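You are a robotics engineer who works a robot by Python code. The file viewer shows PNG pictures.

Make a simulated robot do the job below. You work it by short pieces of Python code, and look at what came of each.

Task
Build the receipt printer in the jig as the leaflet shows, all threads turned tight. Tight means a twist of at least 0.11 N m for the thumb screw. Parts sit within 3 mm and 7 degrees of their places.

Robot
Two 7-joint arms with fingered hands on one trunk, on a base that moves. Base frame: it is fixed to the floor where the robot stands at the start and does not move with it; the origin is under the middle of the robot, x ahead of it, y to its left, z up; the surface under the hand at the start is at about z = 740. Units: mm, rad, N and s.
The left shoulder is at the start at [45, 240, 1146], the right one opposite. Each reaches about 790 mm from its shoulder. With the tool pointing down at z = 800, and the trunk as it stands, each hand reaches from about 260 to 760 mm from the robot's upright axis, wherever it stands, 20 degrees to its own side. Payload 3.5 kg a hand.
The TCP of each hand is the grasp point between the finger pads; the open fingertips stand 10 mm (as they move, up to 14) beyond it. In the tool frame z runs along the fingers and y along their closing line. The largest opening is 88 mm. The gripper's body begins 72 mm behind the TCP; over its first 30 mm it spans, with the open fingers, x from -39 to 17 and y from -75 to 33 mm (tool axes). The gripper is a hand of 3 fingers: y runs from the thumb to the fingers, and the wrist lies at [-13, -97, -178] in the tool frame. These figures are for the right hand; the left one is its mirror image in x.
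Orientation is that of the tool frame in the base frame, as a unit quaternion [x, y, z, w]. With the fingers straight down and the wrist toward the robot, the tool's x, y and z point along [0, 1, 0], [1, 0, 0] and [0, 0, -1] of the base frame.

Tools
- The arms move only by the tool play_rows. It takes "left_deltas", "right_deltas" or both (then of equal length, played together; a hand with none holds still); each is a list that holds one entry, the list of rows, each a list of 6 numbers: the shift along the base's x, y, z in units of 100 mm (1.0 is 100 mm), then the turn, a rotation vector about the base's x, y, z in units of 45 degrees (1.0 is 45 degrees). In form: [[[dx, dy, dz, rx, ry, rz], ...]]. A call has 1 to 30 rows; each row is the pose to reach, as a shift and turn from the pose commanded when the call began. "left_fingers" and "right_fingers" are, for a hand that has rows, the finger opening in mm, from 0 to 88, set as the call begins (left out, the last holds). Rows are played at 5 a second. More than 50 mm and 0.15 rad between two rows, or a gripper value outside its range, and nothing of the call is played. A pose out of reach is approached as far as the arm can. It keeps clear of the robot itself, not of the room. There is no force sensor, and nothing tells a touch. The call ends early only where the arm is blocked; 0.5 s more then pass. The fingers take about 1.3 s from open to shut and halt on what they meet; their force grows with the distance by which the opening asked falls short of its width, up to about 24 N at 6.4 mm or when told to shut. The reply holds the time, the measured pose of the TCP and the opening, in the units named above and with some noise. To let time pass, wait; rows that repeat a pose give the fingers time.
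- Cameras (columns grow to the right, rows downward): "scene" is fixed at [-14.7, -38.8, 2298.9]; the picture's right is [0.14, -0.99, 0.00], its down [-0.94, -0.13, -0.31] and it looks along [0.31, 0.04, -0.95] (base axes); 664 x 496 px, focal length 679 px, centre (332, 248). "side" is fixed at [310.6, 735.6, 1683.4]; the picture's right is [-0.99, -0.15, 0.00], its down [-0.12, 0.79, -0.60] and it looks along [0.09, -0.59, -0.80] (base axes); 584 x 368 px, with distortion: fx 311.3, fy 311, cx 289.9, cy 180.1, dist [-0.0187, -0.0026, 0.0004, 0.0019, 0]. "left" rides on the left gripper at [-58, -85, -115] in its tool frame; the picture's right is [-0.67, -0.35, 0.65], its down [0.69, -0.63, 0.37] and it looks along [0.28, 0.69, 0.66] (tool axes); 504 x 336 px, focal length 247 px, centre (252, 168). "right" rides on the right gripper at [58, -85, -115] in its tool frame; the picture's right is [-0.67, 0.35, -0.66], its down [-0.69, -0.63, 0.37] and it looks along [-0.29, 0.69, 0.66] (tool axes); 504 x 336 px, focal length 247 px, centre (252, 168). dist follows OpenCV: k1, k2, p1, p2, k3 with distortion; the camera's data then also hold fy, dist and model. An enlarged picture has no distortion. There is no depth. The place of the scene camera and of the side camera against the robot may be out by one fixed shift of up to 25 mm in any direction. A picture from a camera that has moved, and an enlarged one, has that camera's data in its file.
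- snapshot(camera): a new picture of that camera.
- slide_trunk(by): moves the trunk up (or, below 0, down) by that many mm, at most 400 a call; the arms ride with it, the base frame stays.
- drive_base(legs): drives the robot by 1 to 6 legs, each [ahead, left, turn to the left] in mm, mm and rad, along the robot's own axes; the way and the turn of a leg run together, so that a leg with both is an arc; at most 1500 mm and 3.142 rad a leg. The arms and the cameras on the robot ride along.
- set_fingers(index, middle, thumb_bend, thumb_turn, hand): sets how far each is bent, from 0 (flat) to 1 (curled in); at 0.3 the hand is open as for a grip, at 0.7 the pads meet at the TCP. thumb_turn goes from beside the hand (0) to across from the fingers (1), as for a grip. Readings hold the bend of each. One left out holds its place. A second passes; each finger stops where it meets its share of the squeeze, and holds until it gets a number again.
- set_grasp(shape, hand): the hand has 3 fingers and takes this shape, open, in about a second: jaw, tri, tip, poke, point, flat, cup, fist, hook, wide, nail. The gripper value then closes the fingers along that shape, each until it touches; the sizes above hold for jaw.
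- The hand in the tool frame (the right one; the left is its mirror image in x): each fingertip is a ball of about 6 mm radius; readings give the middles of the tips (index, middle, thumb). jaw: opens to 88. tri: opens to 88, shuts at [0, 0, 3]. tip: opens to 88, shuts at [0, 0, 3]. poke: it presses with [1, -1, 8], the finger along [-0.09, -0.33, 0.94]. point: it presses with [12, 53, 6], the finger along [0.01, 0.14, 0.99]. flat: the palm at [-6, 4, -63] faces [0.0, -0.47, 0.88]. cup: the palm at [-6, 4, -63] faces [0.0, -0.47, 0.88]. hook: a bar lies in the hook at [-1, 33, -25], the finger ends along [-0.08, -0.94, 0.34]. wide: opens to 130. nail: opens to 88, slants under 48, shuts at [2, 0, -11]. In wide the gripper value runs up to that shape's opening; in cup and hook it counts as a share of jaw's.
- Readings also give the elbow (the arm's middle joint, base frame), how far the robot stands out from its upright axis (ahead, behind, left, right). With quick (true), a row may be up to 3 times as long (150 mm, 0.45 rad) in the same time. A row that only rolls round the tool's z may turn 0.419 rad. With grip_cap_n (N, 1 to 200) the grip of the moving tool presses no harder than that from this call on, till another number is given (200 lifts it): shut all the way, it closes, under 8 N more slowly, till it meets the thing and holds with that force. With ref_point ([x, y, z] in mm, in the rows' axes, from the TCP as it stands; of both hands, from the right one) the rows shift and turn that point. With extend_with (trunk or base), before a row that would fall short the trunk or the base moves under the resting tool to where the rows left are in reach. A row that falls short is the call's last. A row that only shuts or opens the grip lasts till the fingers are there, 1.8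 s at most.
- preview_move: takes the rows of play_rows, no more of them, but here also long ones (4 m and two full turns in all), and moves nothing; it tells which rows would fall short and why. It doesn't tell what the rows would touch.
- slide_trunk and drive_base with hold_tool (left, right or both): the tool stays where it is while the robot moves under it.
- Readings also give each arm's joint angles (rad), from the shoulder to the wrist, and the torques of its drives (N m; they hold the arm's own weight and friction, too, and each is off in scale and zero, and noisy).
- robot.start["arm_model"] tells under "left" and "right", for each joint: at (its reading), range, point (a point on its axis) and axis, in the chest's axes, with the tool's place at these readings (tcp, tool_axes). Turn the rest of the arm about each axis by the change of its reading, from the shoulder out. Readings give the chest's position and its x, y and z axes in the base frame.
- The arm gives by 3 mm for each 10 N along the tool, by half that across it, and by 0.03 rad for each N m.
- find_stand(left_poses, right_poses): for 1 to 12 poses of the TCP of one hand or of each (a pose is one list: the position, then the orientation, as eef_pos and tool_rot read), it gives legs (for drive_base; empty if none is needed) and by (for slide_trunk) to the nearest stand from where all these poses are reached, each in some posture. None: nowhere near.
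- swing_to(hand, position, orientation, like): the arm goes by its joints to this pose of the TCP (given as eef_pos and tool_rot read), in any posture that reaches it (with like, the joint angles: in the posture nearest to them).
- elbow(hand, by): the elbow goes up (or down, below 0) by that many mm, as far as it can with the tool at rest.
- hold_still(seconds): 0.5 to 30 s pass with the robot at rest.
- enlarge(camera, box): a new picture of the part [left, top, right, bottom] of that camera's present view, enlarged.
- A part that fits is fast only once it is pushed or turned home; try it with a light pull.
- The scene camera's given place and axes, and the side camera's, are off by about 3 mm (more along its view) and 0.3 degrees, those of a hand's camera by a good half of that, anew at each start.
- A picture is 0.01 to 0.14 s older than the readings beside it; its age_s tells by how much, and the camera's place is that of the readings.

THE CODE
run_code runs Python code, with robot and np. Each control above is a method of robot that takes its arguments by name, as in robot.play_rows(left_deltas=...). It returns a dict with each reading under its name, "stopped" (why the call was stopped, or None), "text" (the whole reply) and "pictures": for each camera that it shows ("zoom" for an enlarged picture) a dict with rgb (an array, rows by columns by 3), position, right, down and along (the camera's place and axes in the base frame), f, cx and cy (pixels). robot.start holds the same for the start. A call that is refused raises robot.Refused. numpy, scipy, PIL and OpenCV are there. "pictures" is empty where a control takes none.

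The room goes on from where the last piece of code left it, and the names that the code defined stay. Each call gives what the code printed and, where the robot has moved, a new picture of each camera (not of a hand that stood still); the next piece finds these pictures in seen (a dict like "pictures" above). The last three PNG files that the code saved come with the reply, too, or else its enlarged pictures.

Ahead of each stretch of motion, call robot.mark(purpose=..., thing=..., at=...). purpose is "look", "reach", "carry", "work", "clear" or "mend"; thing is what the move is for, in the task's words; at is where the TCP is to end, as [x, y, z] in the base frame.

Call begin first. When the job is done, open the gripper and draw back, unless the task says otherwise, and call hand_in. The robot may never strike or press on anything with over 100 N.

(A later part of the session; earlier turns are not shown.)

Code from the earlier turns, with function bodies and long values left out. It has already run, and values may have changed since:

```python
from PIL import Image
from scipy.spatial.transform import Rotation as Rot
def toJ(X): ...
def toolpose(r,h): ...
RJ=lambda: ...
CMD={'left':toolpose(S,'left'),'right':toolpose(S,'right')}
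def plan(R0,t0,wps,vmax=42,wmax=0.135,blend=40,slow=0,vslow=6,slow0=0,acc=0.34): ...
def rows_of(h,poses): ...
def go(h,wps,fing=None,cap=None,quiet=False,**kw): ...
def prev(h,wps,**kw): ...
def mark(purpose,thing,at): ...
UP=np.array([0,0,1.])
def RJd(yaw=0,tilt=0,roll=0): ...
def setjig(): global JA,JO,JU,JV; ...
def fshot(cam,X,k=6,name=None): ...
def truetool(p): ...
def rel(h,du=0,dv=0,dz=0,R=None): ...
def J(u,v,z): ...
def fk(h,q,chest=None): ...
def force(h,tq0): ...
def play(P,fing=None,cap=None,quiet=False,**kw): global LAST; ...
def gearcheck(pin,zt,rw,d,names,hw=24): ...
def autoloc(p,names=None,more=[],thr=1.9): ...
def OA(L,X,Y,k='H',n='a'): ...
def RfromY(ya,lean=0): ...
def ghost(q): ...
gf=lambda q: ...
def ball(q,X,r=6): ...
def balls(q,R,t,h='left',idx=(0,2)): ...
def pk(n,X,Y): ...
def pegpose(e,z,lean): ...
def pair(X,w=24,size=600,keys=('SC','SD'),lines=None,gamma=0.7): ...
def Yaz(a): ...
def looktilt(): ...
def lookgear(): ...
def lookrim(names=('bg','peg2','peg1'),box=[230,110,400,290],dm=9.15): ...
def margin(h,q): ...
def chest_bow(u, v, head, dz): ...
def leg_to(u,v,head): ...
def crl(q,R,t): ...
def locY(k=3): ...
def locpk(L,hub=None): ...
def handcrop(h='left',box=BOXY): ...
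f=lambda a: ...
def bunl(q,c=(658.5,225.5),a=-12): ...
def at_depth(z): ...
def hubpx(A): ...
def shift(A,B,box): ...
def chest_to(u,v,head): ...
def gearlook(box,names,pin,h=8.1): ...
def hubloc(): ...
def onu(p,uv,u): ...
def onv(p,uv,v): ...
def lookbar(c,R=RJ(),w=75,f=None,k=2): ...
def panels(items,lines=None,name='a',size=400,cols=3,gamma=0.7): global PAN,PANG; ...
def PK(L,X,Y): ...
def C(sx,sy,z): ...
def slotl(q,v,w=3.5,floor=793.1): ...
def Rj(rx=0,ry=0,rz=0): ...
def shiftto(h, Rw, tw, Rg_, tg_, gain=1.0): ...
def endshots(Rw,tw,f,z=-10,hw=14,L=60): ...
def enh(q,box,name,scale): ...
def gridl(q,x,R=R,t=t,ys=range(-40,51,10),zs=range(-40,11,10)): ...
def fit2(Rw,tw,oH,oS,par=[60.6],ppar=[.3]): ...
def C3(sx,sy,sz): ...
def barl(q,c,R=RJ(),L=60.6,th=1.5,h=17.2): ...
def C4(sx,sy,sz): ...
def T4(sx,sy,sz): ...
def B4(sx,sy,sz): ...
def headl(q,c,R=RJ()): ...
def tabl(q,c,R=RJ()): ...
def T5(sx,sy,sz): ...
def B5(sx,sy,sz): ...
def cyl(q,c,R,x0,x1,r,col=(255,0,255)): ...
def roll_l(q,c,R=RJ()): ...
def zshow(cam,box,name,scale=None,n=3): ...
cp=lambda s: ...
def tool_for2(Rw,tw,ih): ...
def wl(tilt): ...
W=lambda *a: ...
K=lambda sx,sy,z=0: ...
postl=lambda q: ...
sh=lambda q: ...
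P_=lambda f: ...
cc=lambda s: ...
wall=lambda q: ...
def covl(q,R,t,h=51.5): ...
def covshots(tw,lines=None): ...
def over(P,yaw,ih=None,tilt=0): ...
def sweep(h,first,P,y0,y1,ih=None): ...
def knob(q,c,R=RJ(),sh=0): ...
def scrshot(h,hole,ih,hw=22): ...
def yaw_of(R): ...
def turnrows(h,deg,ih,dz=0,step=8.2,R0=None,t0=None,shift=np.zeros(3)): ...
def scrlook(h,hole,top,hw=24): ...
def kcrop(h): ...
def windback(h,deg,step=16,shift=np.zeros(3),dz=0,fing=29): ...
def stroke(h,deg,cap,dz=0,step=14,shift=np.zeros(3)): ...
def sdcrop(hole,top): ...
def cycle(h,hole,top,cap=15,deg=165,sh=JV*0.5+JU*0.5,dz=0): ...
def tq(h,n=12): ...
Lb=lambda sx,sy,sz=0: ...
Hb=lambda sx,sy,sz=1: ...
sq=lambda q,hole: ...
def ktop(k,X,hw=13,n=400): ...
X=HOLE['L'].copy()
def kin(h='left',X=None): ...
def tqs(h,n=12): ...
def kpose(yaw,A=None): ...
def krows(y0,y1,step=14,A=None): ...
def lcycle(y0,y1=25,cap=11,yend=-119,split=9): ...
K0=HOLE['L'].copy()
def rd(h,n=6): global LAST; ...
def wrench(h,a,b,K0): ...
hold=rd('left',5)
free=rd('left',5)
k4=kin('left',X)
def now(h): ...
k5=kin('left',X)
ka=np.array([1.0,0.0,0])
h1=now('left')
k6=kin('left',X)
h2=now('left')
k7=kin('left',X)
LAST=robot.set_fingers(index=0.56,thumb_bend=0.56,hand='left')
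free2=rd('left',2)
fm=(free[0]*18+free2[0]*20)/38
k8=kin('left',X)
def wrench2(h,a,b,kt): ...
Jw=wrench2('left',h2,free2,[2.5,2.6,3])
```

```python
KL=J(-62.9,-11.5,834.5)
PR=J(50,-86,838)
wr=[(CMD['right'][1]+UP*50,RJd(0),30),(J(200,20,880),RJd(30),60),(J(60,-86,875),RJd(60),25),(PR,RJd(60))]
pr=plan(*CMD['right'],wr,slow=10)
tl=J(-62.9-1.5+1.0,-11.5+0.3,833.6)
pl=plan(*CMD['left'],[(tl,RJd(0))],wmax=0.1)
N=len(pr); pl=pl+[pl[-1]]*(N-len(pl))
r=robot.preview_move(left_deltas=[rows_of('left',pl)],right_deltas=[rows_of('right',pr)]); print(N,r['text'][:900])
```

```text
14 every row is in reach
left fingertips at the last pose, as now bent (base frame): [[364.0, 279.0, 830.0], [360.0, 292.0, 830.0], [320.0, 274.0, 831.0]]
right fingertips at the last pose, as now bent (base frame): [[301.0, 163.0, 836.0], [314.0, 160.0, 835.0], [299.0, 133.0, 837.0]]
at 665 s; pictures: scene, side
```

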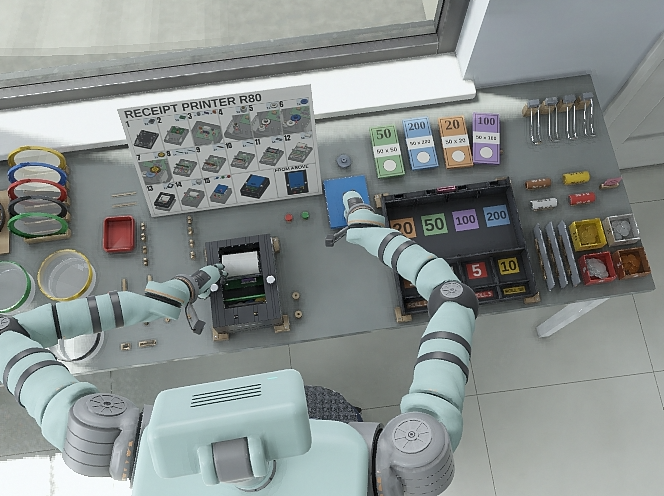

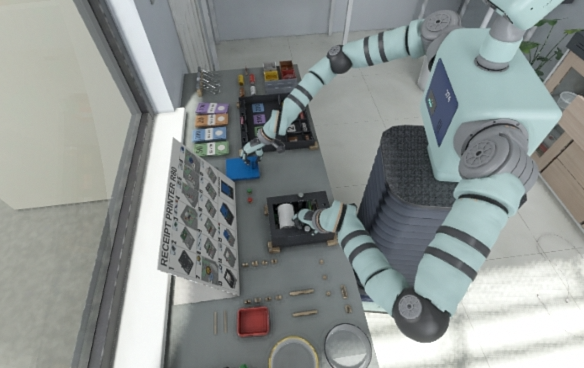

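```python
tl=J(-63.2,-11.5,833.8)
pl=plan(*CMD['left'],[(tl,RJd(0))],wmax=0.1)
mark('reach','receipt printer cover (steady it for the thumb screw)',PR-UP*9)
play({'left':pl,'right':pr},{'right':0})
tqr=rd('right',1)
k0=kin('left',X); print(LAST['left_fingertips'])
Image.fromarray(k0).save('b.png')
```

```text
left t=669.2 J [-64.84  -9.91 833.7 ] off [-1.64  1.59 -0.1 ] rot off [ 0.48 -0.07 -0.09] open 28.9 
right t=669.2 J [ 48.78 -87.31 840.7 ] off [-1.22 -1.31  2.7 ] rot off [ 0.21 -0.09  0.18] open 0.1 
tq [10.87, 1.5, 6.9, 2.79, -0.24, -0.02, -0.06] sd [0.0, 0.0, 0.0, 0.0, 0.0, 0.0, 0.0] clock 669.7 669.7
tips [[5.4, -3.5, 1.0], [-7.7, 2.1, 3.2], [-2.5, 2.8, -0.2]] 0.0
[-0.06] [0.73, 0.71, 0.72, 1.0]
tool [-64.98 -10.97 833.08] X in tool [-2.08 -0.17 -1.62]
[[-5.0, 21.2, 3.1], [9.1, 20.9, 2.7], [3.0, -22.5, 2.2]]
at 670 s; pictures: scene, right, left, side, b.png
```

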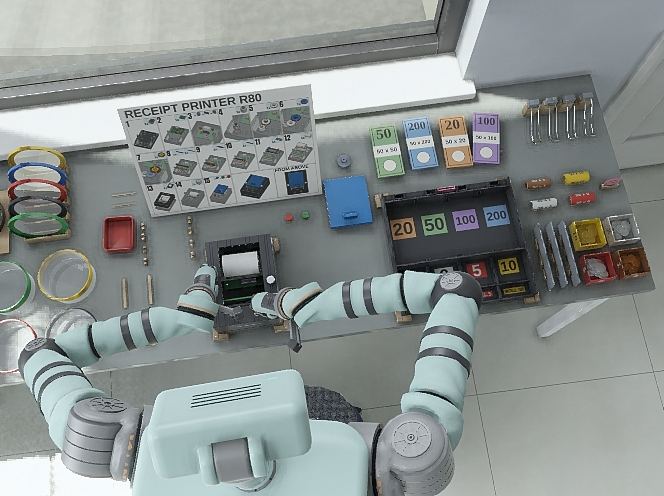

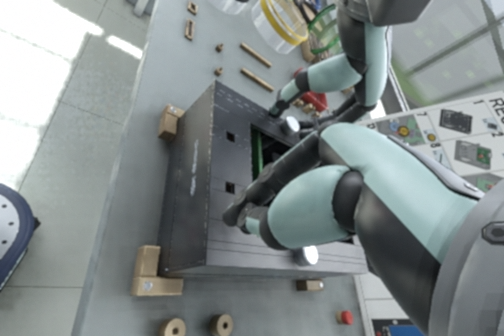

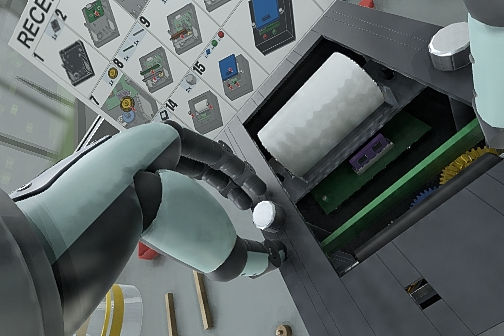

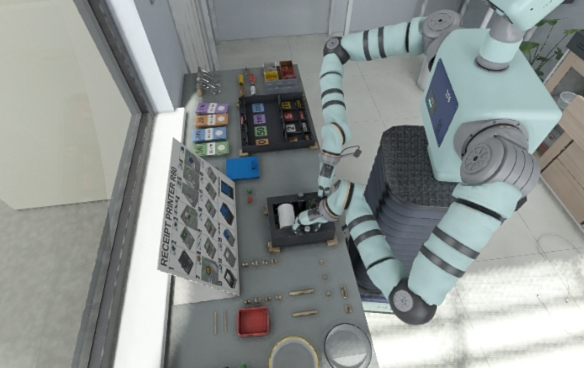

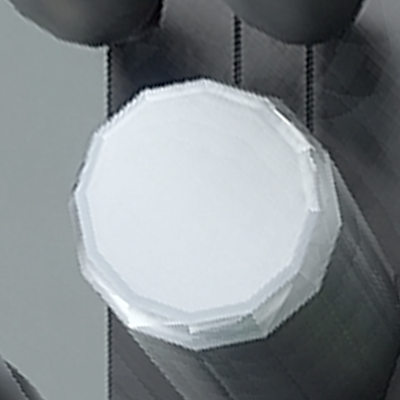

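```python
mark('work','thumb screw',CMD['left'][1])
go('right',[rel('right',0,0,-13)],vmax=4)
print('right force',force('right',tqr[0]),LAST['right_fingertips'])
free=rd('left',2)
LAST=robot.set_fingers(thumb_bend=0.68,hand='left'); print(LAST['left_fingertips'],LAST['left_bend'],LAST['left_joint torques'])
k1=kin('left',X); R,t=truetool('H'); kt=R.T@(X-t); kt[2]=2
_=wrench2('left',now('left'),free,kt)
Image.fromarray(np.hstack([k0,k1])).save('b.png')
```

```text
right t=671.2 J [ 47.68 -86.46 830.2 ] off [-2.32 -0.46  5.2 ] rot off [ 0.36 -0.03  0.18] open 0.1 
right force [ 2.87 -0.12 14.45] [[5.4, -3.5, 1.0], [-8.2, 0.7, 0.9], [-1.4, 1.8, -0.4]]
tq [7.53, 5.115, 2.5, 3.935, -0.34, -0.09, 0.195] sd [0.04, 0.105, 0.03, 0.015, 0.02, 0.01, 0.005] clock 671.8 672.3
tips [[-5.0, 21.2, 3.1], [9.1, 20.9, 2.7], [3.0, -22.5, 2.2]] 0.0
[0.19 0.2 ] [0.56, 0.56, 0.55, 1.0]
[[-5.0, 21.2, 3.1], [9.1, 20.9, 2.7], [1.9, -7.7, 1.7]] [0.56, 0.56, 0.69, 1.0] [11.45, 5.55, 5.33, 2.67, -1.86, -0.33, 0.37]
tool [-65.61 -14.7  833.11] X in tool [-2.7   3.56 -1.58]
tool-frame F,T [-2.526, 9.42, 0.475, 0.001, 0.013, 0.0] sd 0.049 res [-0.34, 0.12, 0.1, 0.05, -0.05, 0.02, -0.0] fk [-64.26 -17.27 834.93]
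at 674 s; pictures: scene, right, left, side, b.png
```

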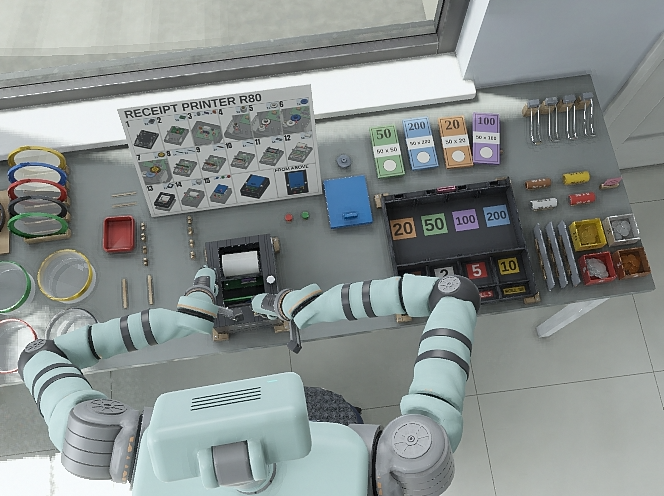

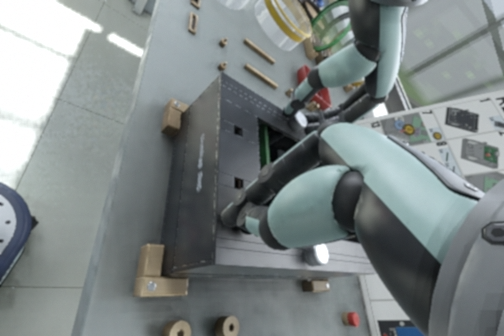

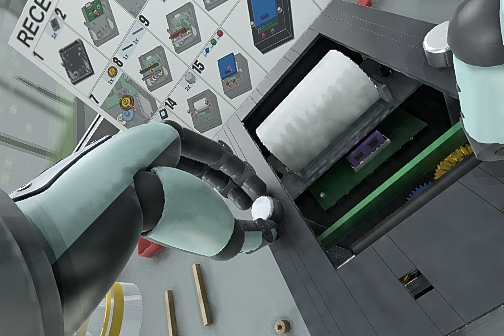

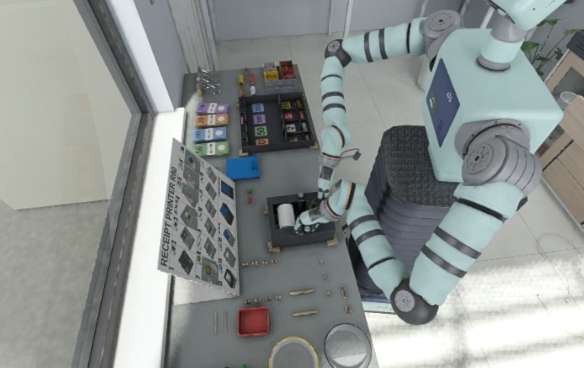

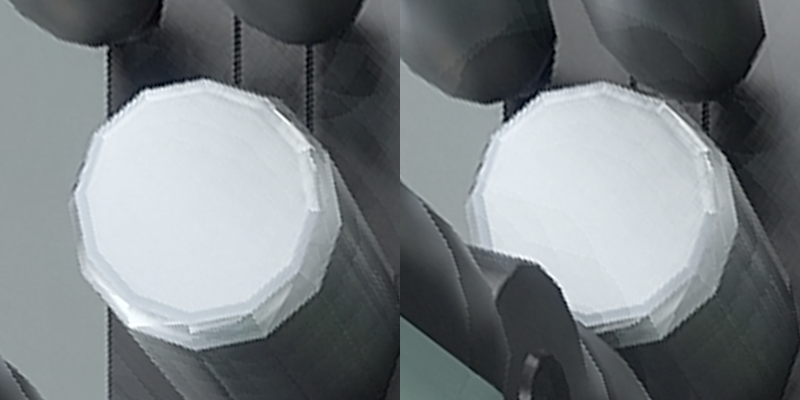

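```python
def tpush(h,du,dv,dz=0,Xk=None,fr=None,vmax=3):
    Xk=X if Xk is None else Xk
    go(h,[rel(h,du,dv,dz)],vmax=vmax); a=now(h); print(LAST[h+'_fingertips'][2],LAST[h+'_bend'],LAST[h+'_joint torques'])
    k=kin(h,Xk); R,t=truetool('H' if h=='left' else 'HR'); kt=R.T@(Xk-t); kt[2]=2
    _=wrench2(h,a,free if fr is None else fr,kt)
    d=a[1][2][:2]-kt[:2]; print('thumb rel',d.round(1),'lead',np.degrees(np.arctan2(d[0],-d[1])).round(1))
    return k
k2=tpush('left',-3,4)
Image.fromarray(np.hstack([k0,k1,k2])).save('b.png')
```

```text
left t=675.1 J [-69.68 -11.8  831.9 ] off [-3.48 -4.3  -1.9 ] rot off [-0.02 -0.16 -0.35] open 16.4 
[-0.7, -10.7, 2.5] [0.56, 0.56, 0.68, 1.0] [13.56, 6.89, 7.27, 1.78, -2.79, -0.67, 0.47]
tool [-68.98 -12.25 832.67] X in tool [-6.08  1.13 -2.02]
tool-frame F,T [-2.251, 14.672, -0.167, 0.008, -0.005, 0.021] sd 0.057 res [-0.48, -0.19, 0.06, 0.02, -0.11, -0.02, 0.0] fk [-68.01 -13.44 835.29]
thumb rel [  5.4 -11.8] lead 24.4
at 675 s; pictures: scene, left, side, b.png
```

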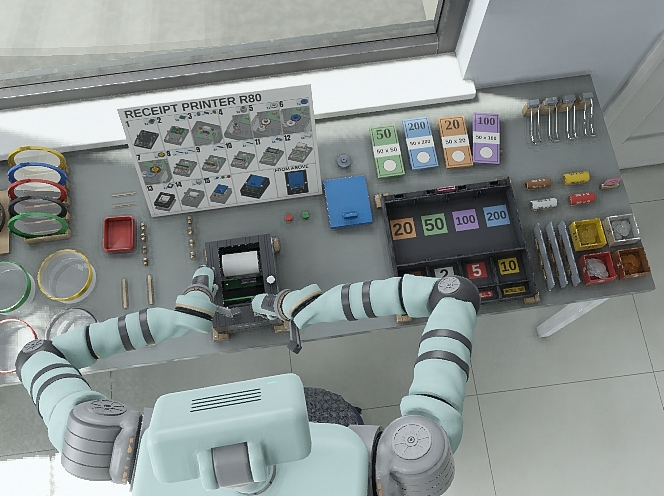

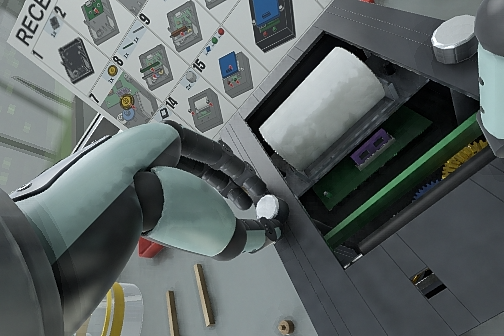

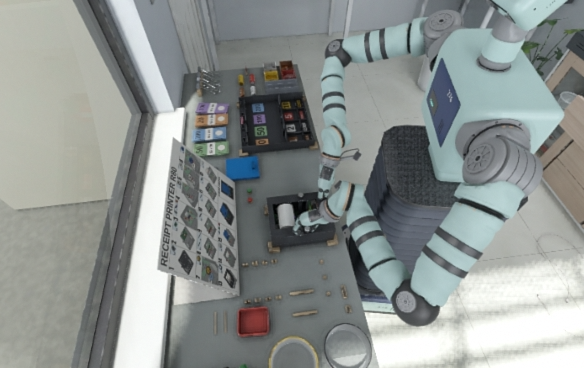

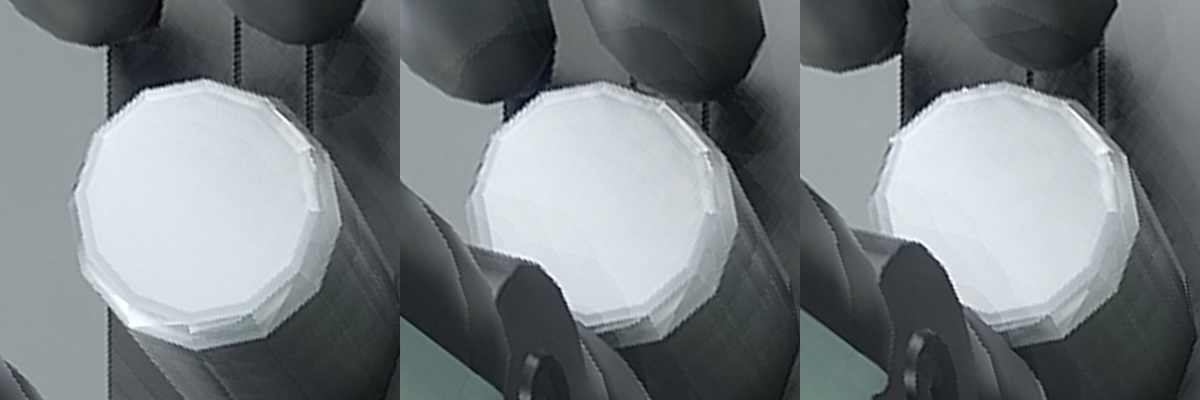

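```python
def swing(h,deg,C,push=np.zeros(3),step=7):
    Rc,tc=CMD[h]; ka_=Rc.T@(C-tc)
    play({h:turnrows(h,deg,ka_,0,step,shift=push)})
def meas(h,Xk,fr):
    a=now(h); print(LAST[h+'_fingertips'][2],LAST[h+'_bend'],LAST[h+'_joint torques'])
    k=kin(h,Xk); R,t=truetool('H' if h=='left' else 'HR'); kt=R.T@(Xk-t); kt[2]=2
    _=wrench2(h,a,fr,kt)
    d=a[1][2][:2]-kt[:2]; print('thumb rel',d.round(1),'lead',np.degrees(np.arctan2(d[0],-d[1])).round(1))
    return k,a,kt
swing('left',30,J(-68.3,-22.9,831),push=JV*2+UP*0.5)
fr30=(np.array([6.95,2.2,1.2,4.45,-0.38,-0.27,0.17]),)
k3,a3,kt3=meas('left',X,fr30)
Image.fromarray(np.hstack([k0,k2,k3])).save('b.png')
```

```text
left t=676.9 J [-75.81  -7.16 833.7 ] off [-1.63 -0.65 -0.6 ] rot off [ 0.3   0.2  -0.14] open 32.6 
[-0.2, -25.7, 2.8] [0.56, 0.56, 0.59, 1.0] [7.78, 2.85, 1.6, 4.18, -0.42, -0.29, 0.23]
tool [-76.18  -6.97 834.03] X in tool [ -9.43 -10.24  -0.74]
tool-frame F,T [-0.485, 1.009, 0.272, 0.058, 0.011, -0.037] sd 0.046 res [-0.61, -0.46, -0.12, 0.07, -0.07, 0.0, -0.0] fk [-75.23  -8.96 836.33]
thumb rel [  9.2 -15.5] lead 30.8
at 677 s; pictures: scene, left, side, b.png
```

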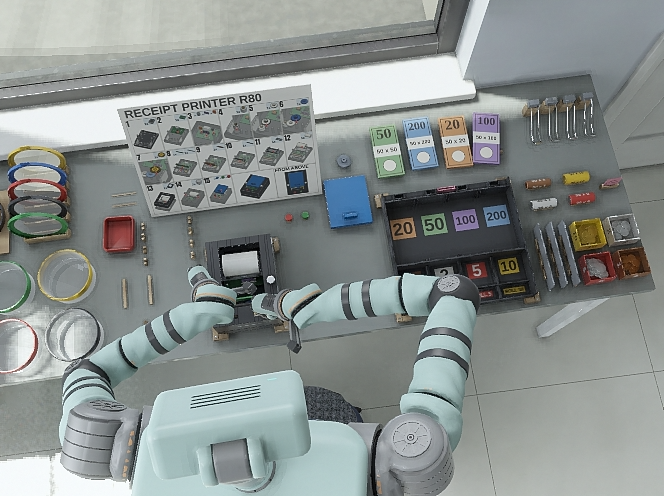

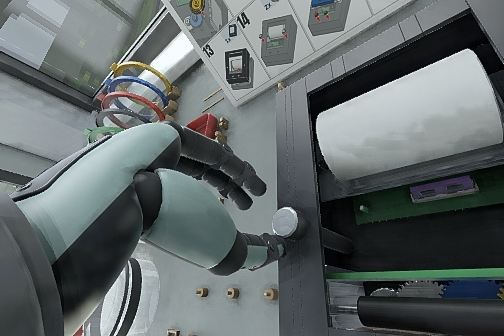

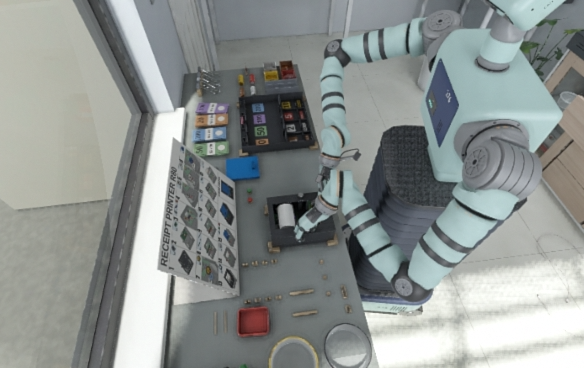

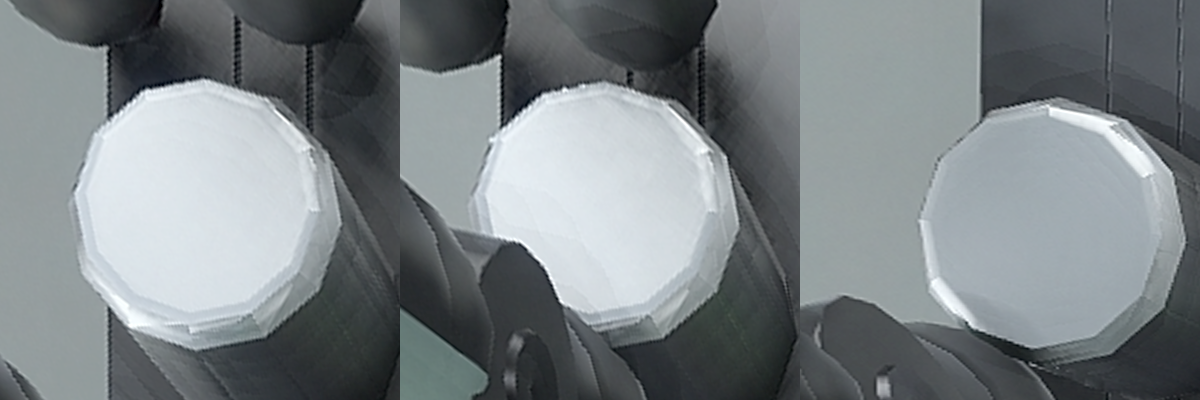

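```python
KR=J(63.4,-12.2,834.5)
mark('mend','thumb screw',KR+UP*14)
pl=plan(*CMD['left'],[(CMD['left'][1]+UP*35-JU*8,RJd(25),20),(J(-210,-30,900),RJd(0))],slow0=6)
pr=plan(*CMD['right'],[(CMD['right'][1]+UP*28,RJd(60),15),(KR+UP*19,RJd(60))],slow0=6)
N=max(len(pl),len(pr)); pad=lambda p:p+[p[-1]]*(N-len(p))
r=robot.preview_move(left_deltas=[rows_of('left',pad(pl))],right_deltas=[rows_of('right',pad(pr))]); print(N,r['text'][:200])
play({'left':pl,'right':pr},{'left':30,'right':30})
LAST=robot.set_fingers(index=0.48,middle=0.56,thumb_bend=0.56,thumb_turn=0.91,hand='right'); print(LAST['right_fingertips'],LAST['right_bend'])
XR=KR.copy()
k0=kin('right',XR); Image.fromarray(k0).save('b.png')
```

```text
8 every row is in reach
left fingertips at the last pose, as now bent (base frame): [[304.0, 414.0, 896.0], [300.0, 427.0, 896.0], [258.0, 405.0, 895.0]]
right fingertips at the last pose, as now bent (
left t=678.9 J [-210.05  -29.01  900.3 ] off [-0.05  0.99  0.3 ] rot off [ 0.16 -0.02 -0.18] open 31.4 
right t=678.9 J [ 62.27 -12.34 855.3 ] off [-1.13 -0.14  1.8 ] rot off [ 0.21 -0.09  0.3 ] open 28.9 
[[4.8, 29.9, 2.8], [-8.2, 21.0, 2.8], [11.4, -22.7, 1.0]] [0.48, 0.57, 0.55, 0.94]
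tool [ 62.37 -12.29 855.16] X in tool [-0.51 -0.85 20.66]
at 680 s; pictures: scene, right, left, side, b.png
```

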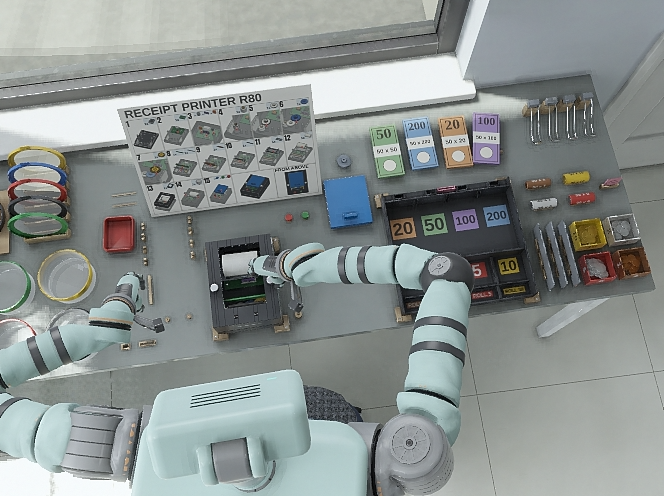

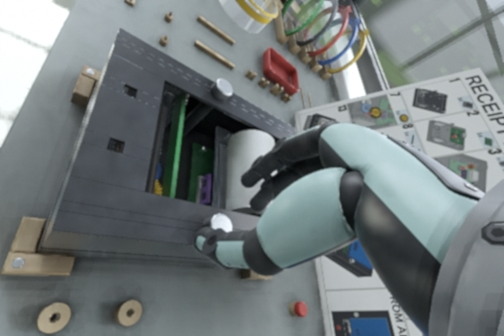

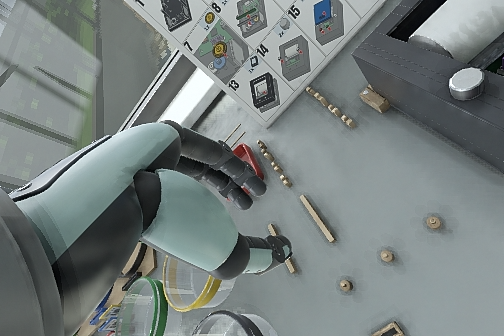

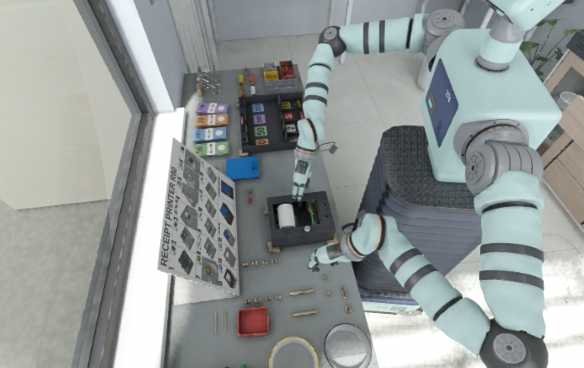

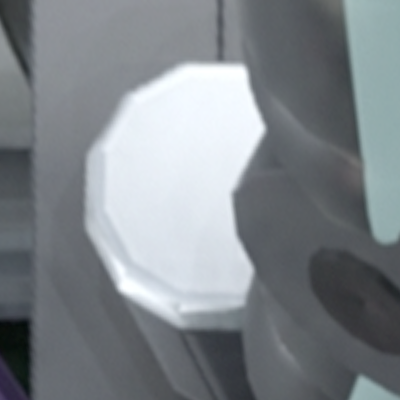

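```python
LAST=robot.set_fingers(thumb_turn=0.95,hand='right'); print(LAST['right_fingertips'],LAST['right_bend'])
mark('work','thumb screw',KR-UP*1.5)
go('right',[rel('right',0,0,-22)],vmax=8,slow=5,vslow=3)
fR=rd('right',2)
k0=kin('right',XR); Image.fromarray(k0).save('b.png')
```

```text
[[4.8, 29.9, 2.8], [-8.2, 21.0, 2.8], [6.2, -23.2, 2.1]] [0.48, 0.57, 0.55, 0.97]
right t=682.3 J [ 62.05 -12.37 832.8 ] off [-1.35 -0.17  1.3 ] rot off [ 0.21 -0.09  0.3 ] open 37.8 
tq [12.155, 1.845, 6.99, 1.31, -0.135, 0.055, -0.04] sd [0.015, 0.045, 0.03, 0.05, 0.015, 0.005, 0.01] clock 682.8 683.3
tips [[4.8, 29.9, 2.8], [-8.2, 21.0, 2.8], [6.2, -23.2, 2.1]] 0.0
[-0.03 -0.05] [0.48, 0.57, 0.55, 0.97]
tool [ 61.76 -12.25 833.63] X in tool [-0.86 -1.4  -0.87]
at 683 s; pictures: scene, right, side, b.png
```

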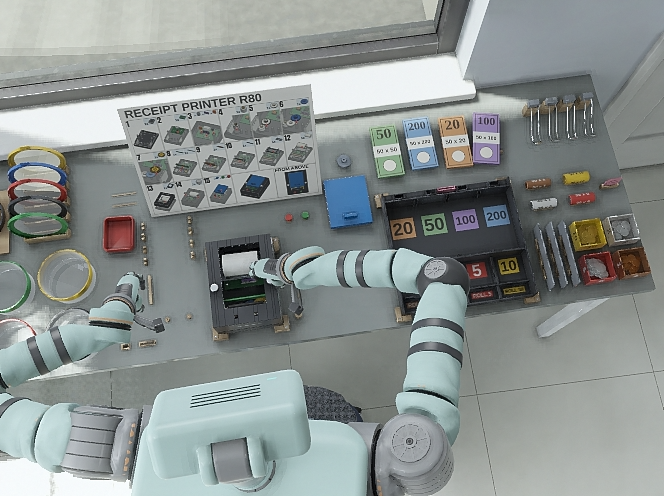

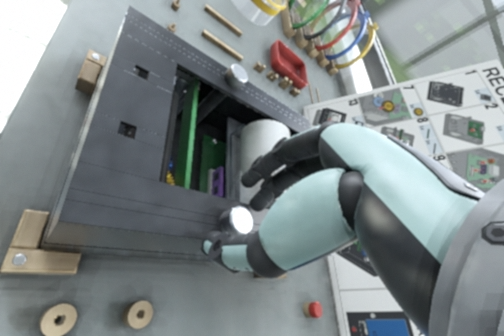

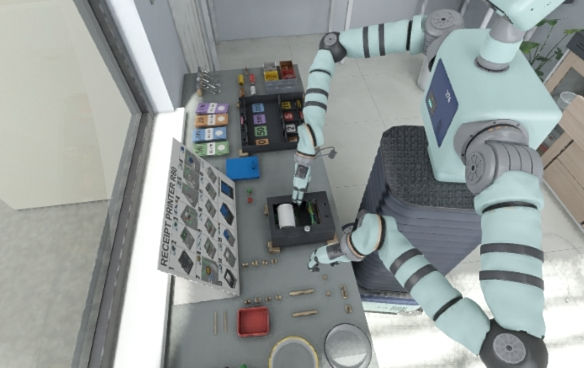

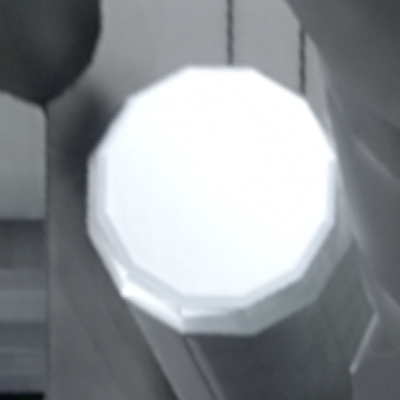

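```python
LAST=robot.set_fingers(thumb_turn=0.972,middle=0.6,thumb_bend=0.6,hand='right'); print(LAST['right_fingertips'],LAST['right_bend'])
if 0<LAST['right_fingertips'][2][0]<5:
    LAST=robot.set_fingers(middle=0.85,thumb_bend=0.85,hand='right'); print(LAST['right_fingertips'])
    XR=KR+JU*1.2+JV*1.0
    k1,a1,kt1=meas('right',XR,fR)
    Image.fromarray(np.hstack([k0,k1])).save('b.png')
```

```text
[[4.8, 29.9, 2.8], [-8.7, 17.4, 2.8], [2.8, -19.0, 1.9]] [0.48, 0.6, 0.58, 0.99]
[[4.8, 29.9, 2.8], [-11.7, 11.0, 0.3], [5.3, -7.4, 1.5]]
[5.3, -7.4, 1.5] [0.48, 0.67, 0.65, 0.99] [14.02, 0.97, 11.15, 1.37, -0.32, 0.84, 0.03]
tool [ 63.52 -14.12 832.92] X in tool [-3.07  0.51 -1.57]
tool-frame F,T [-0.667, 4.481, -3.829, 0.0, -0.0, 0.048] sd 0.044 res [0.63, -0.08, -1.2, -0.0, -0.01, 0.05, 0.0] fk [ 65.   -15.55 834.03]
thumb rel [ 8.4 -7.9] lead 46.7
at 685 s; pictures: scene, right, side, b.png
```

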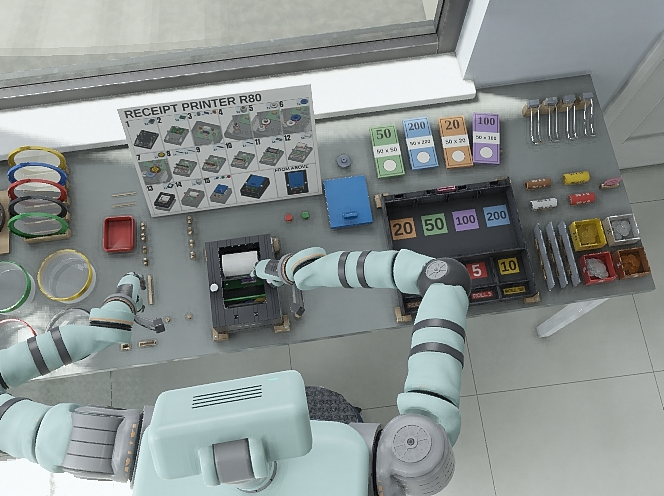

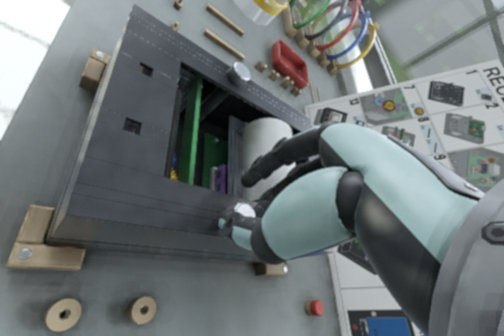

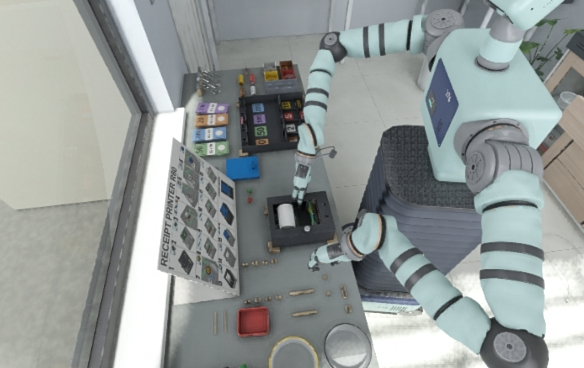

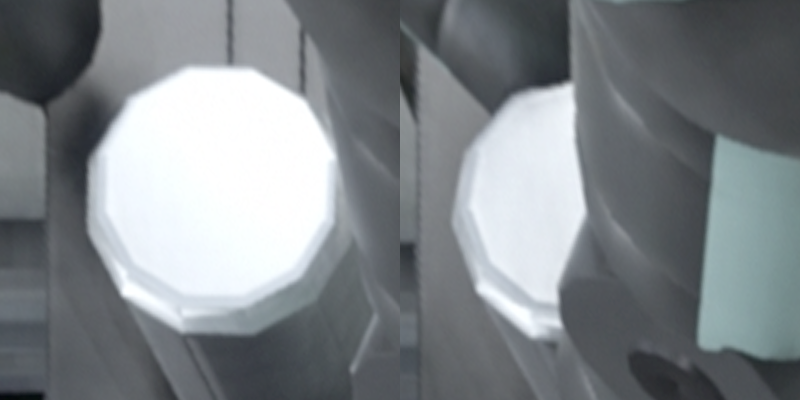

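```python
Ck=XR.copy()
swing('right',-20,Ck+ (CMD['right'][1]-toolpose(LAST,'right')[1])*0,step=8)
print(LAST['right_fingertips'])
k2,a2,kt2=meas('right',XR,fR)
Image.fromarray(np.hstack([k0,k1,k2])).save('b.png')
```

```text
right t=686.6 J [ 64.28 -14.71 831.6 ] off [ 1.15 -2.98  0.1 ] rot off [ 0.1  -0.48  0.29] open 23.1 
[[4.8, 29.9, 2.8], [-11.7, 11.8, 2.3], [2.4, -7.4, 1.6]]
[2.4, -7.4, 1.6] [0.48, 0.66, 0.65, 1.0] [13.35, 0.2, 11.11, 2.67, -0.94, 0.56, 0.11]
tool [ 63.87 -13.91 832.06] X in tool [-2.32  1.58 -2.44]
tool-frame F,T [1.308, 4.508, -3.713, -0.04, -0.071, 0.095] sd 0.046 res [1.25, 0.11, -1.37, -0.74, 0.31, 0.14, -0.02] fk [ 63.53 -16.77 835.73]
thumb rel [ 4.7 -9. ] lead 27.7
at 687 s; pictures: scene, right, side, b.png
```

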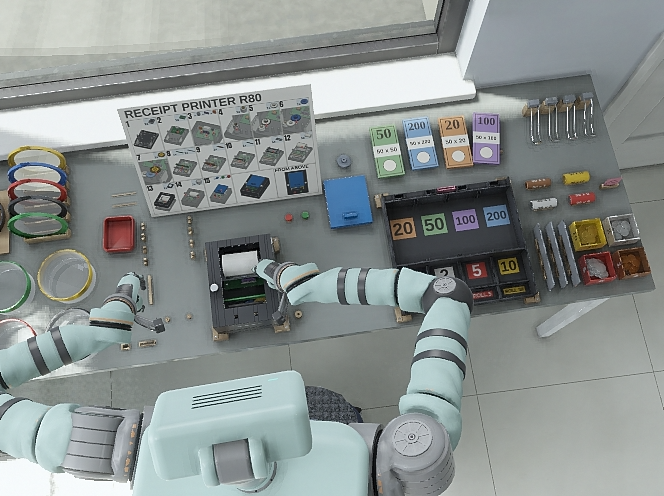

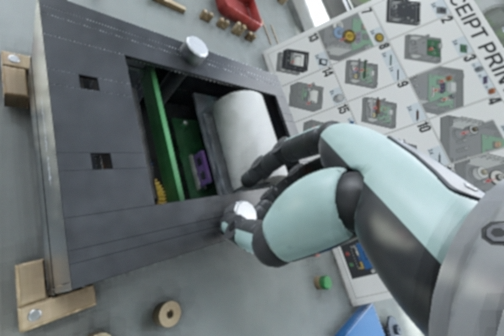

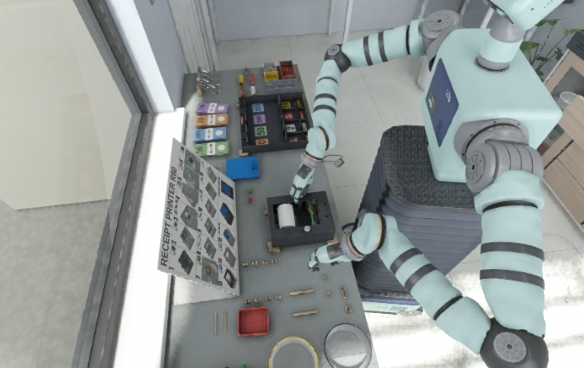

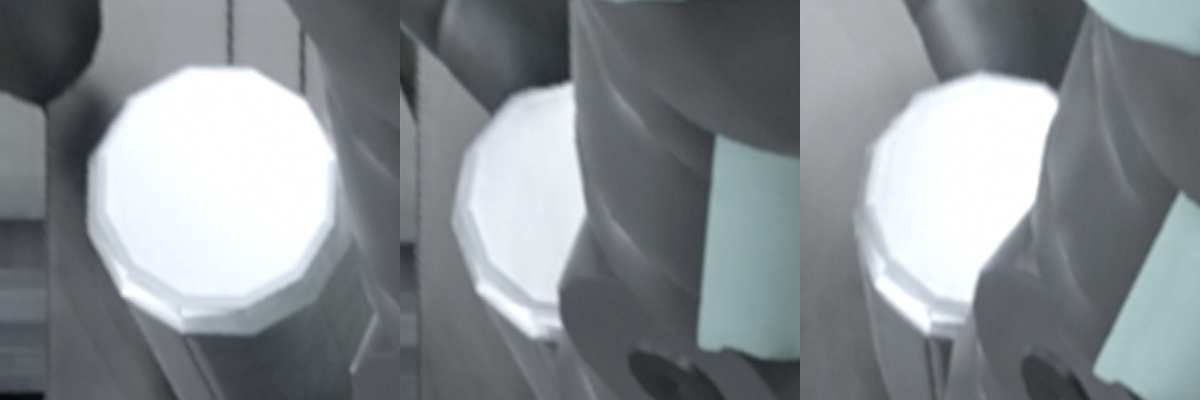

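```python
LAST=robot.set_fingers(middle=0.56,thumb_bend=0.56,hand='right'); print(LAST['right_fingertips'])
fR2=rd('right',2)
Jw=wrench2('right',a2,fR2,kt2); print(Jw.round(3))
k3=kin('right',XR)
Image.fromarray(np.hstack([k0,k2,k3])).save('b.png')
```

```text
[[4.8, 29.9, 2.8], [-10.2, 22.2, 2.8], [3.5, -21.6, 1.9]]
tq [11.495, 1.46, 7.115, 2.36, -0.255, -0.07, -0.06] sd [0.225, 0.13, 0.125, 0.11, 0.025, 0.01, 0.0] clock 688.2 688.7
tips [[4.8, 29.9, 2.8], [-10.2, 22.2, 2.8], [3.5, -21.6, 1.9]] 0.0
[-0.06 -0.06] [0.48, 0.56, 0.55, 0.98]
tool-frame F,T [0.643, 5.948, -3.218, -0.018, -0.007, 0.107] sd 0.047 res [0.87, -0.14, -0.95, -0.11, 0.07, 0.02, -0.0] fk [ 63.47 -15.27 835.04]
[[-0.17  0.28 -0.37 -0.59 -0.75 -0.29]
 [-0.58 -0.17  0.03  0.19 -0.48  0.86]
 [-0.04  0.31 -0.36 -0.88  0.31  0.37]
 [ 0.42 -0.07 -0.13 -0.19  0.48 -0.86]
 [ 0.11 -0.09  0.04  0.54  0.78  0.32]
 [ 0.17  0.07 -0.05 -0.37  0.93 -0.07]
 [ 0.03  0.01 -0.01  0.    0.6   0.8 ]]
tool [ 60.99 -12.84 833.27] X in tool [-3.82 -1.08 -1.21]
at 689 s; pictures: scene, right, side, b.png
```

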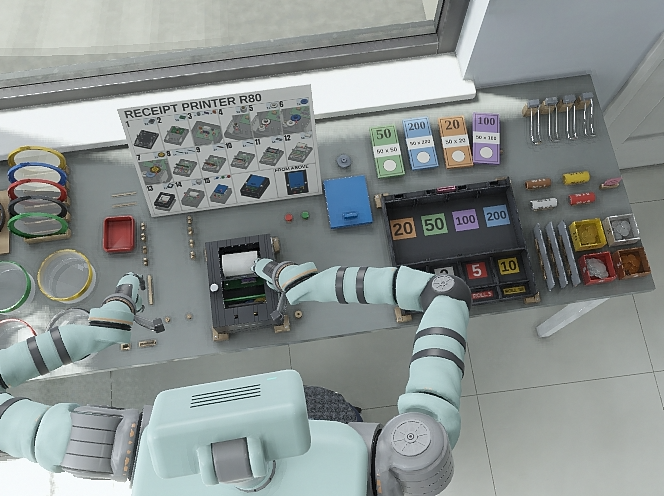

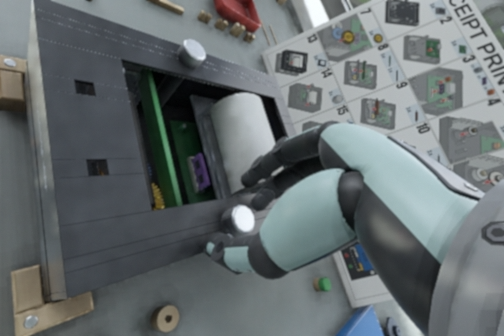

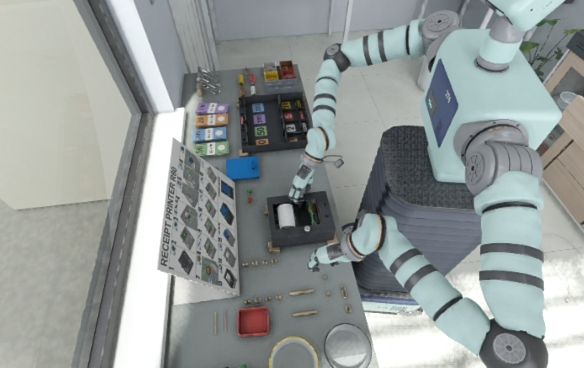

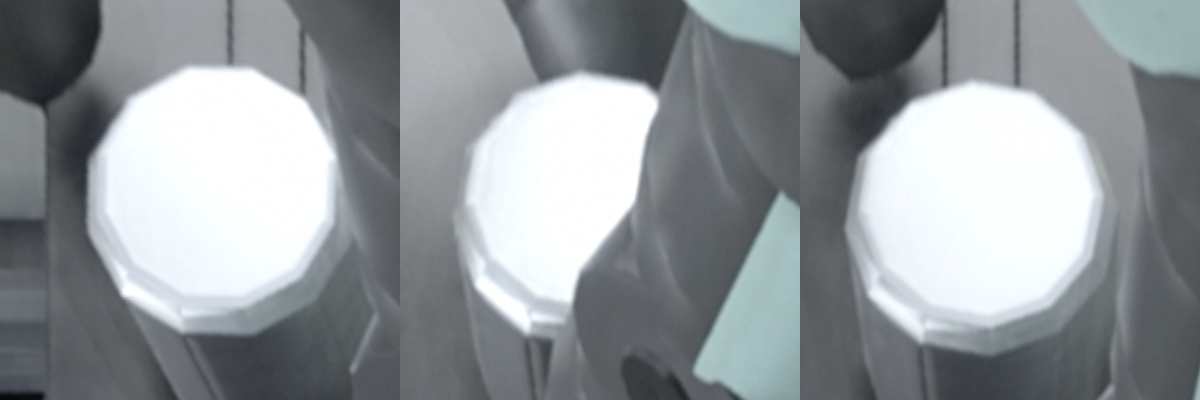

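```python
XR=KR+JV*1.0
LAST=robot.set_fingers(middle=0.85,thumb_bend=0.9,hand='right'); print(LAST['right_fingertips'])
k4,a4,kt4=meas('right',XR,fR2)
Rc,tc=CMD['right']
go('right',[(tc-Rc[:,1]*5,Rc)],vmax=3); print(LAST['right_fingertips'])
k5,a5,kt5=meas('right',XR,fR2)
Image.fromarray(np.hstack([k3,k4,k5])).save('b.png')
```

```text
[[4.8, 29.9, 2.8], [-9.4, 14.3, 1.4], [4.1, -5.2, -1.1]]
[4.1, -5.2, -1.1] [0.48, 0.65, 0.65, 1.0] [14.37, 1.07, 11.59, 1.67, -1.24, 0.35, 0.04]
tool [ 61.3  -15.59 831.31] X in tool [-4.45  1.99 -3.18]
tool-frame F,T [-1.399, 7.401, -3.48, -0.007, 0.011, 0.091] sd 0.043 res [0.71, -0.11, -0.82, -0.0, 0.0, -0.01, 0.0] fk [ 62.99 -17.79 834.24]
thumb rel [ 8.5 -7.2] lead 49.9
right t=691.0 J [ 64.4  -16.73 832.6 ] off [-1.94 -1.17  1.1 ] rot off [-0.19 -0.29  0.15] open 18.6 
[[4.8, 29.9, 2.8], [-11.0, 15.3, 0.2], [4.5, -2.9, -2.2]]
[4.5, -2.9, -2.2] [0.48, 0.63, 0.65, 1.0] [13.54, 1.86, 9.61, 0.74, -1.09, -0.14, -0.07]
tool [ 63.41 -16.41 833.61] X in tool [-3.35  3.98 -0.91]
tool-frame F,T [-2.657, 6.276, -0.17, 0.009, -0.005, 0.027] sd 0.039 res [0.23, 0.09, -0.36, 0.07, -0.05, 0.02, 0.0] fk [ 64.97 -19.73 835.88]
thumb rel [ 7.9 -6.9] lead 48.8
at 691 s; pictures: scene, right, side, b.png
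```

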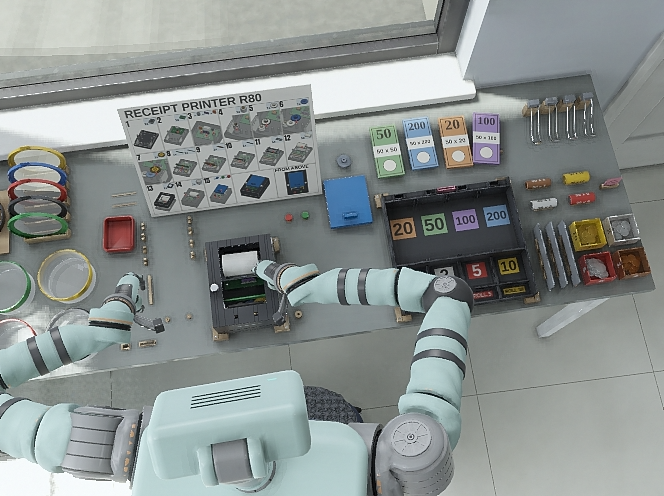

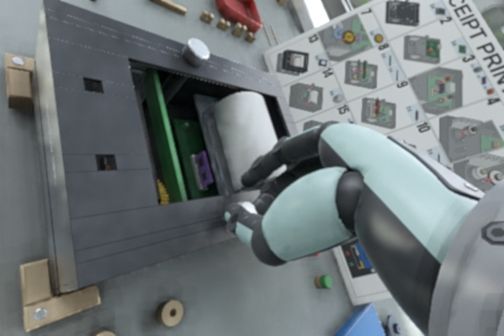

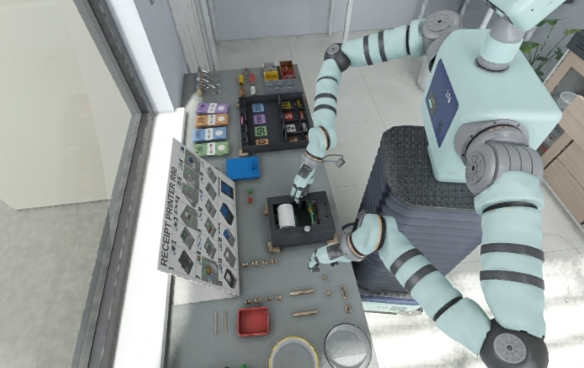

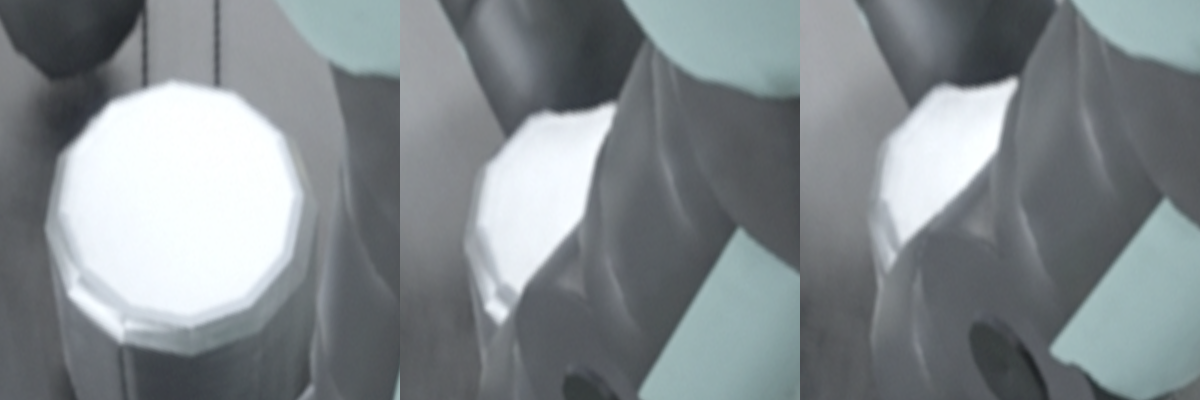

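```python
def RB(yaw,beta=60):
    R0=RJd(yaw); return Rot.from_rotvec(R0[:,1]*np.radians(beta)).as_matrix()@R0
print((RJ().T@RB(0)).round(2))
def bpose(K,yaw,h=15,dk=-0.8,yk=-0.8,beta=60):
    R0=RJd(yaw); t=K-R0[:,0]*dk-R0[:,1]*yk; t[2]=822.8+h; return (t,RB(yaw,beta))
KR=J(63.4,-11.6,834.5)
for yw in (0,-20,-40):
    t,R=bpose(KR,yw)
    print(yw); prev('right',[(CMD['right'][1]+UP*25,CMD['right'][0],10),(t+UP*25,R,10),(t,R),bpose(KR,yw-25)])
for yw in (-20,-45):
    t,R=bpose(KL,yw); t0,R0=bpose(KR,-10)
    print('L',yw); prev('right',[(CMD['right'][1]+UP*25,CMD['right'][0],10),(t0+UP*25,R0,10),(t+UP*25,R,10),(t,R),bpose(KL,yw-25)])
```

```text
[[-0.5   0.   -0.87]
 [ 0.    1.    0.  ]
 [ 0.87  0.   -0.5 ]]
0
17 rows: every row is in reach
right fingertips at the last pose, as now bent (base frame): [[409.0, 157.0, 842.0], [394.0, 150.0, 830.0], [375.0, 157.0, 845.0]]
-20
18 rows: every row is in reach
right fingertips at the last pose, as now bent (base frame): [[407.0, 146.0, 842.0], [391.0, 145.0, 830.0], [376.0, 158.0, 845.0]]
-40
20 rows: every row is in reach
right fingertips at the last pose, as now bent (base frame): [[402.0, 137.0, 842.0], [386.0, 141.0, 830.0], [377.0, 158.0, 845.0]]
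L -20
20 rows: every row is in reach
right fingertips at the last pose, as now bent (base frame): [[371.0, 267.0, 842.0], [355.0, 266.0, 830.0], [340.0, 279.0, 845.0]]
L -45
22 rows: right hand would fall short: row 18, 19, 20, 21, 22 (row 18: the arm would meet the robot's body; short by 5.0 mm and 0.052 rad; the last pose is in reach with the trunk moved by -50.0 mm; with extend_with the robot looks for a place from which the rows are in reach)
right fingertips at the last pose, as now bent (base frame): [[365.0, 255.0, 842.0], [349.0, 261.0, 830.0], [341.0, 279.0, 845.0]]
at 691 s; pictures: scene, side
```

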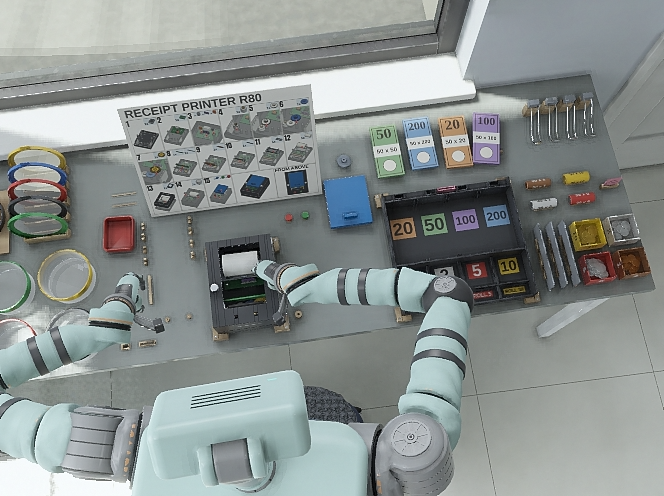

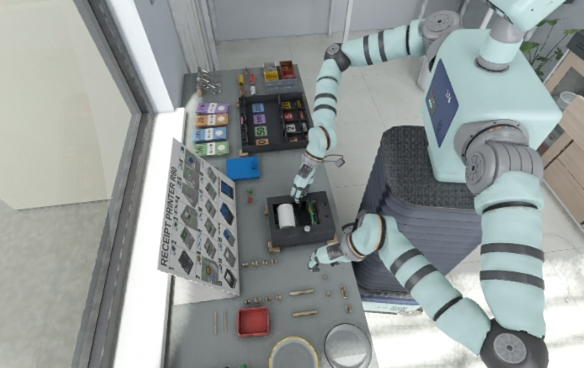

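```python
LAST=robot.set_fingers(index=0.48,middle=0.55,thumb_bend=0.55,thumb_turn=1.0,hand='right'); print(LAST['right_fingertips'])
t,R=bpose(KR,-5)
mark('reach','thumb screw',t)
go('right',[(CMD['right'][1]+UP*24,CMD['right'][0],12),(t+UP*17,R)],slow0=6)
print(LAST['right_fingertips'],LAST['right_joint angles'])
XR=KR.copy()
k0=kin('right',XR); Image.fromarray(k0).save('b.png')
fshot('side',XR,5,name='SD'); fshot('scene',XR,6,name='SC')
R_,t_=truetool('HR')
panels([(k_,XR+UP*6,36) for k_ in('HR','SD','SC')],lines=lambda q: knob(q,XR)+balls(q,R_,t_,'right',(0,1,2)))
```

```text
[[4.8, 29.9, 2.8], [-8.3, 23.3, 3.4], [0.1, -23.1, 2.3]]
right t=695.3 J [ 60.11 -11.17 857.1 ] off [-2.56 -0.44  2.3 ] rot off [-0.28 -0.19  0.15] open 39.0 
[[4.8, 29.9, 2.8], [-8.3, 23.3, 3.4], [0.1, -23.1, 2.3]] [0.494, 0.504, -0.998, 1.684, 0.557, -0.384, 1.518]
tool [ 60.39 -11.32 856.39] X in tool [-20.45   0.08   8.39]
at 695 s; pictures: scene, right, side, b.png, a.png
```

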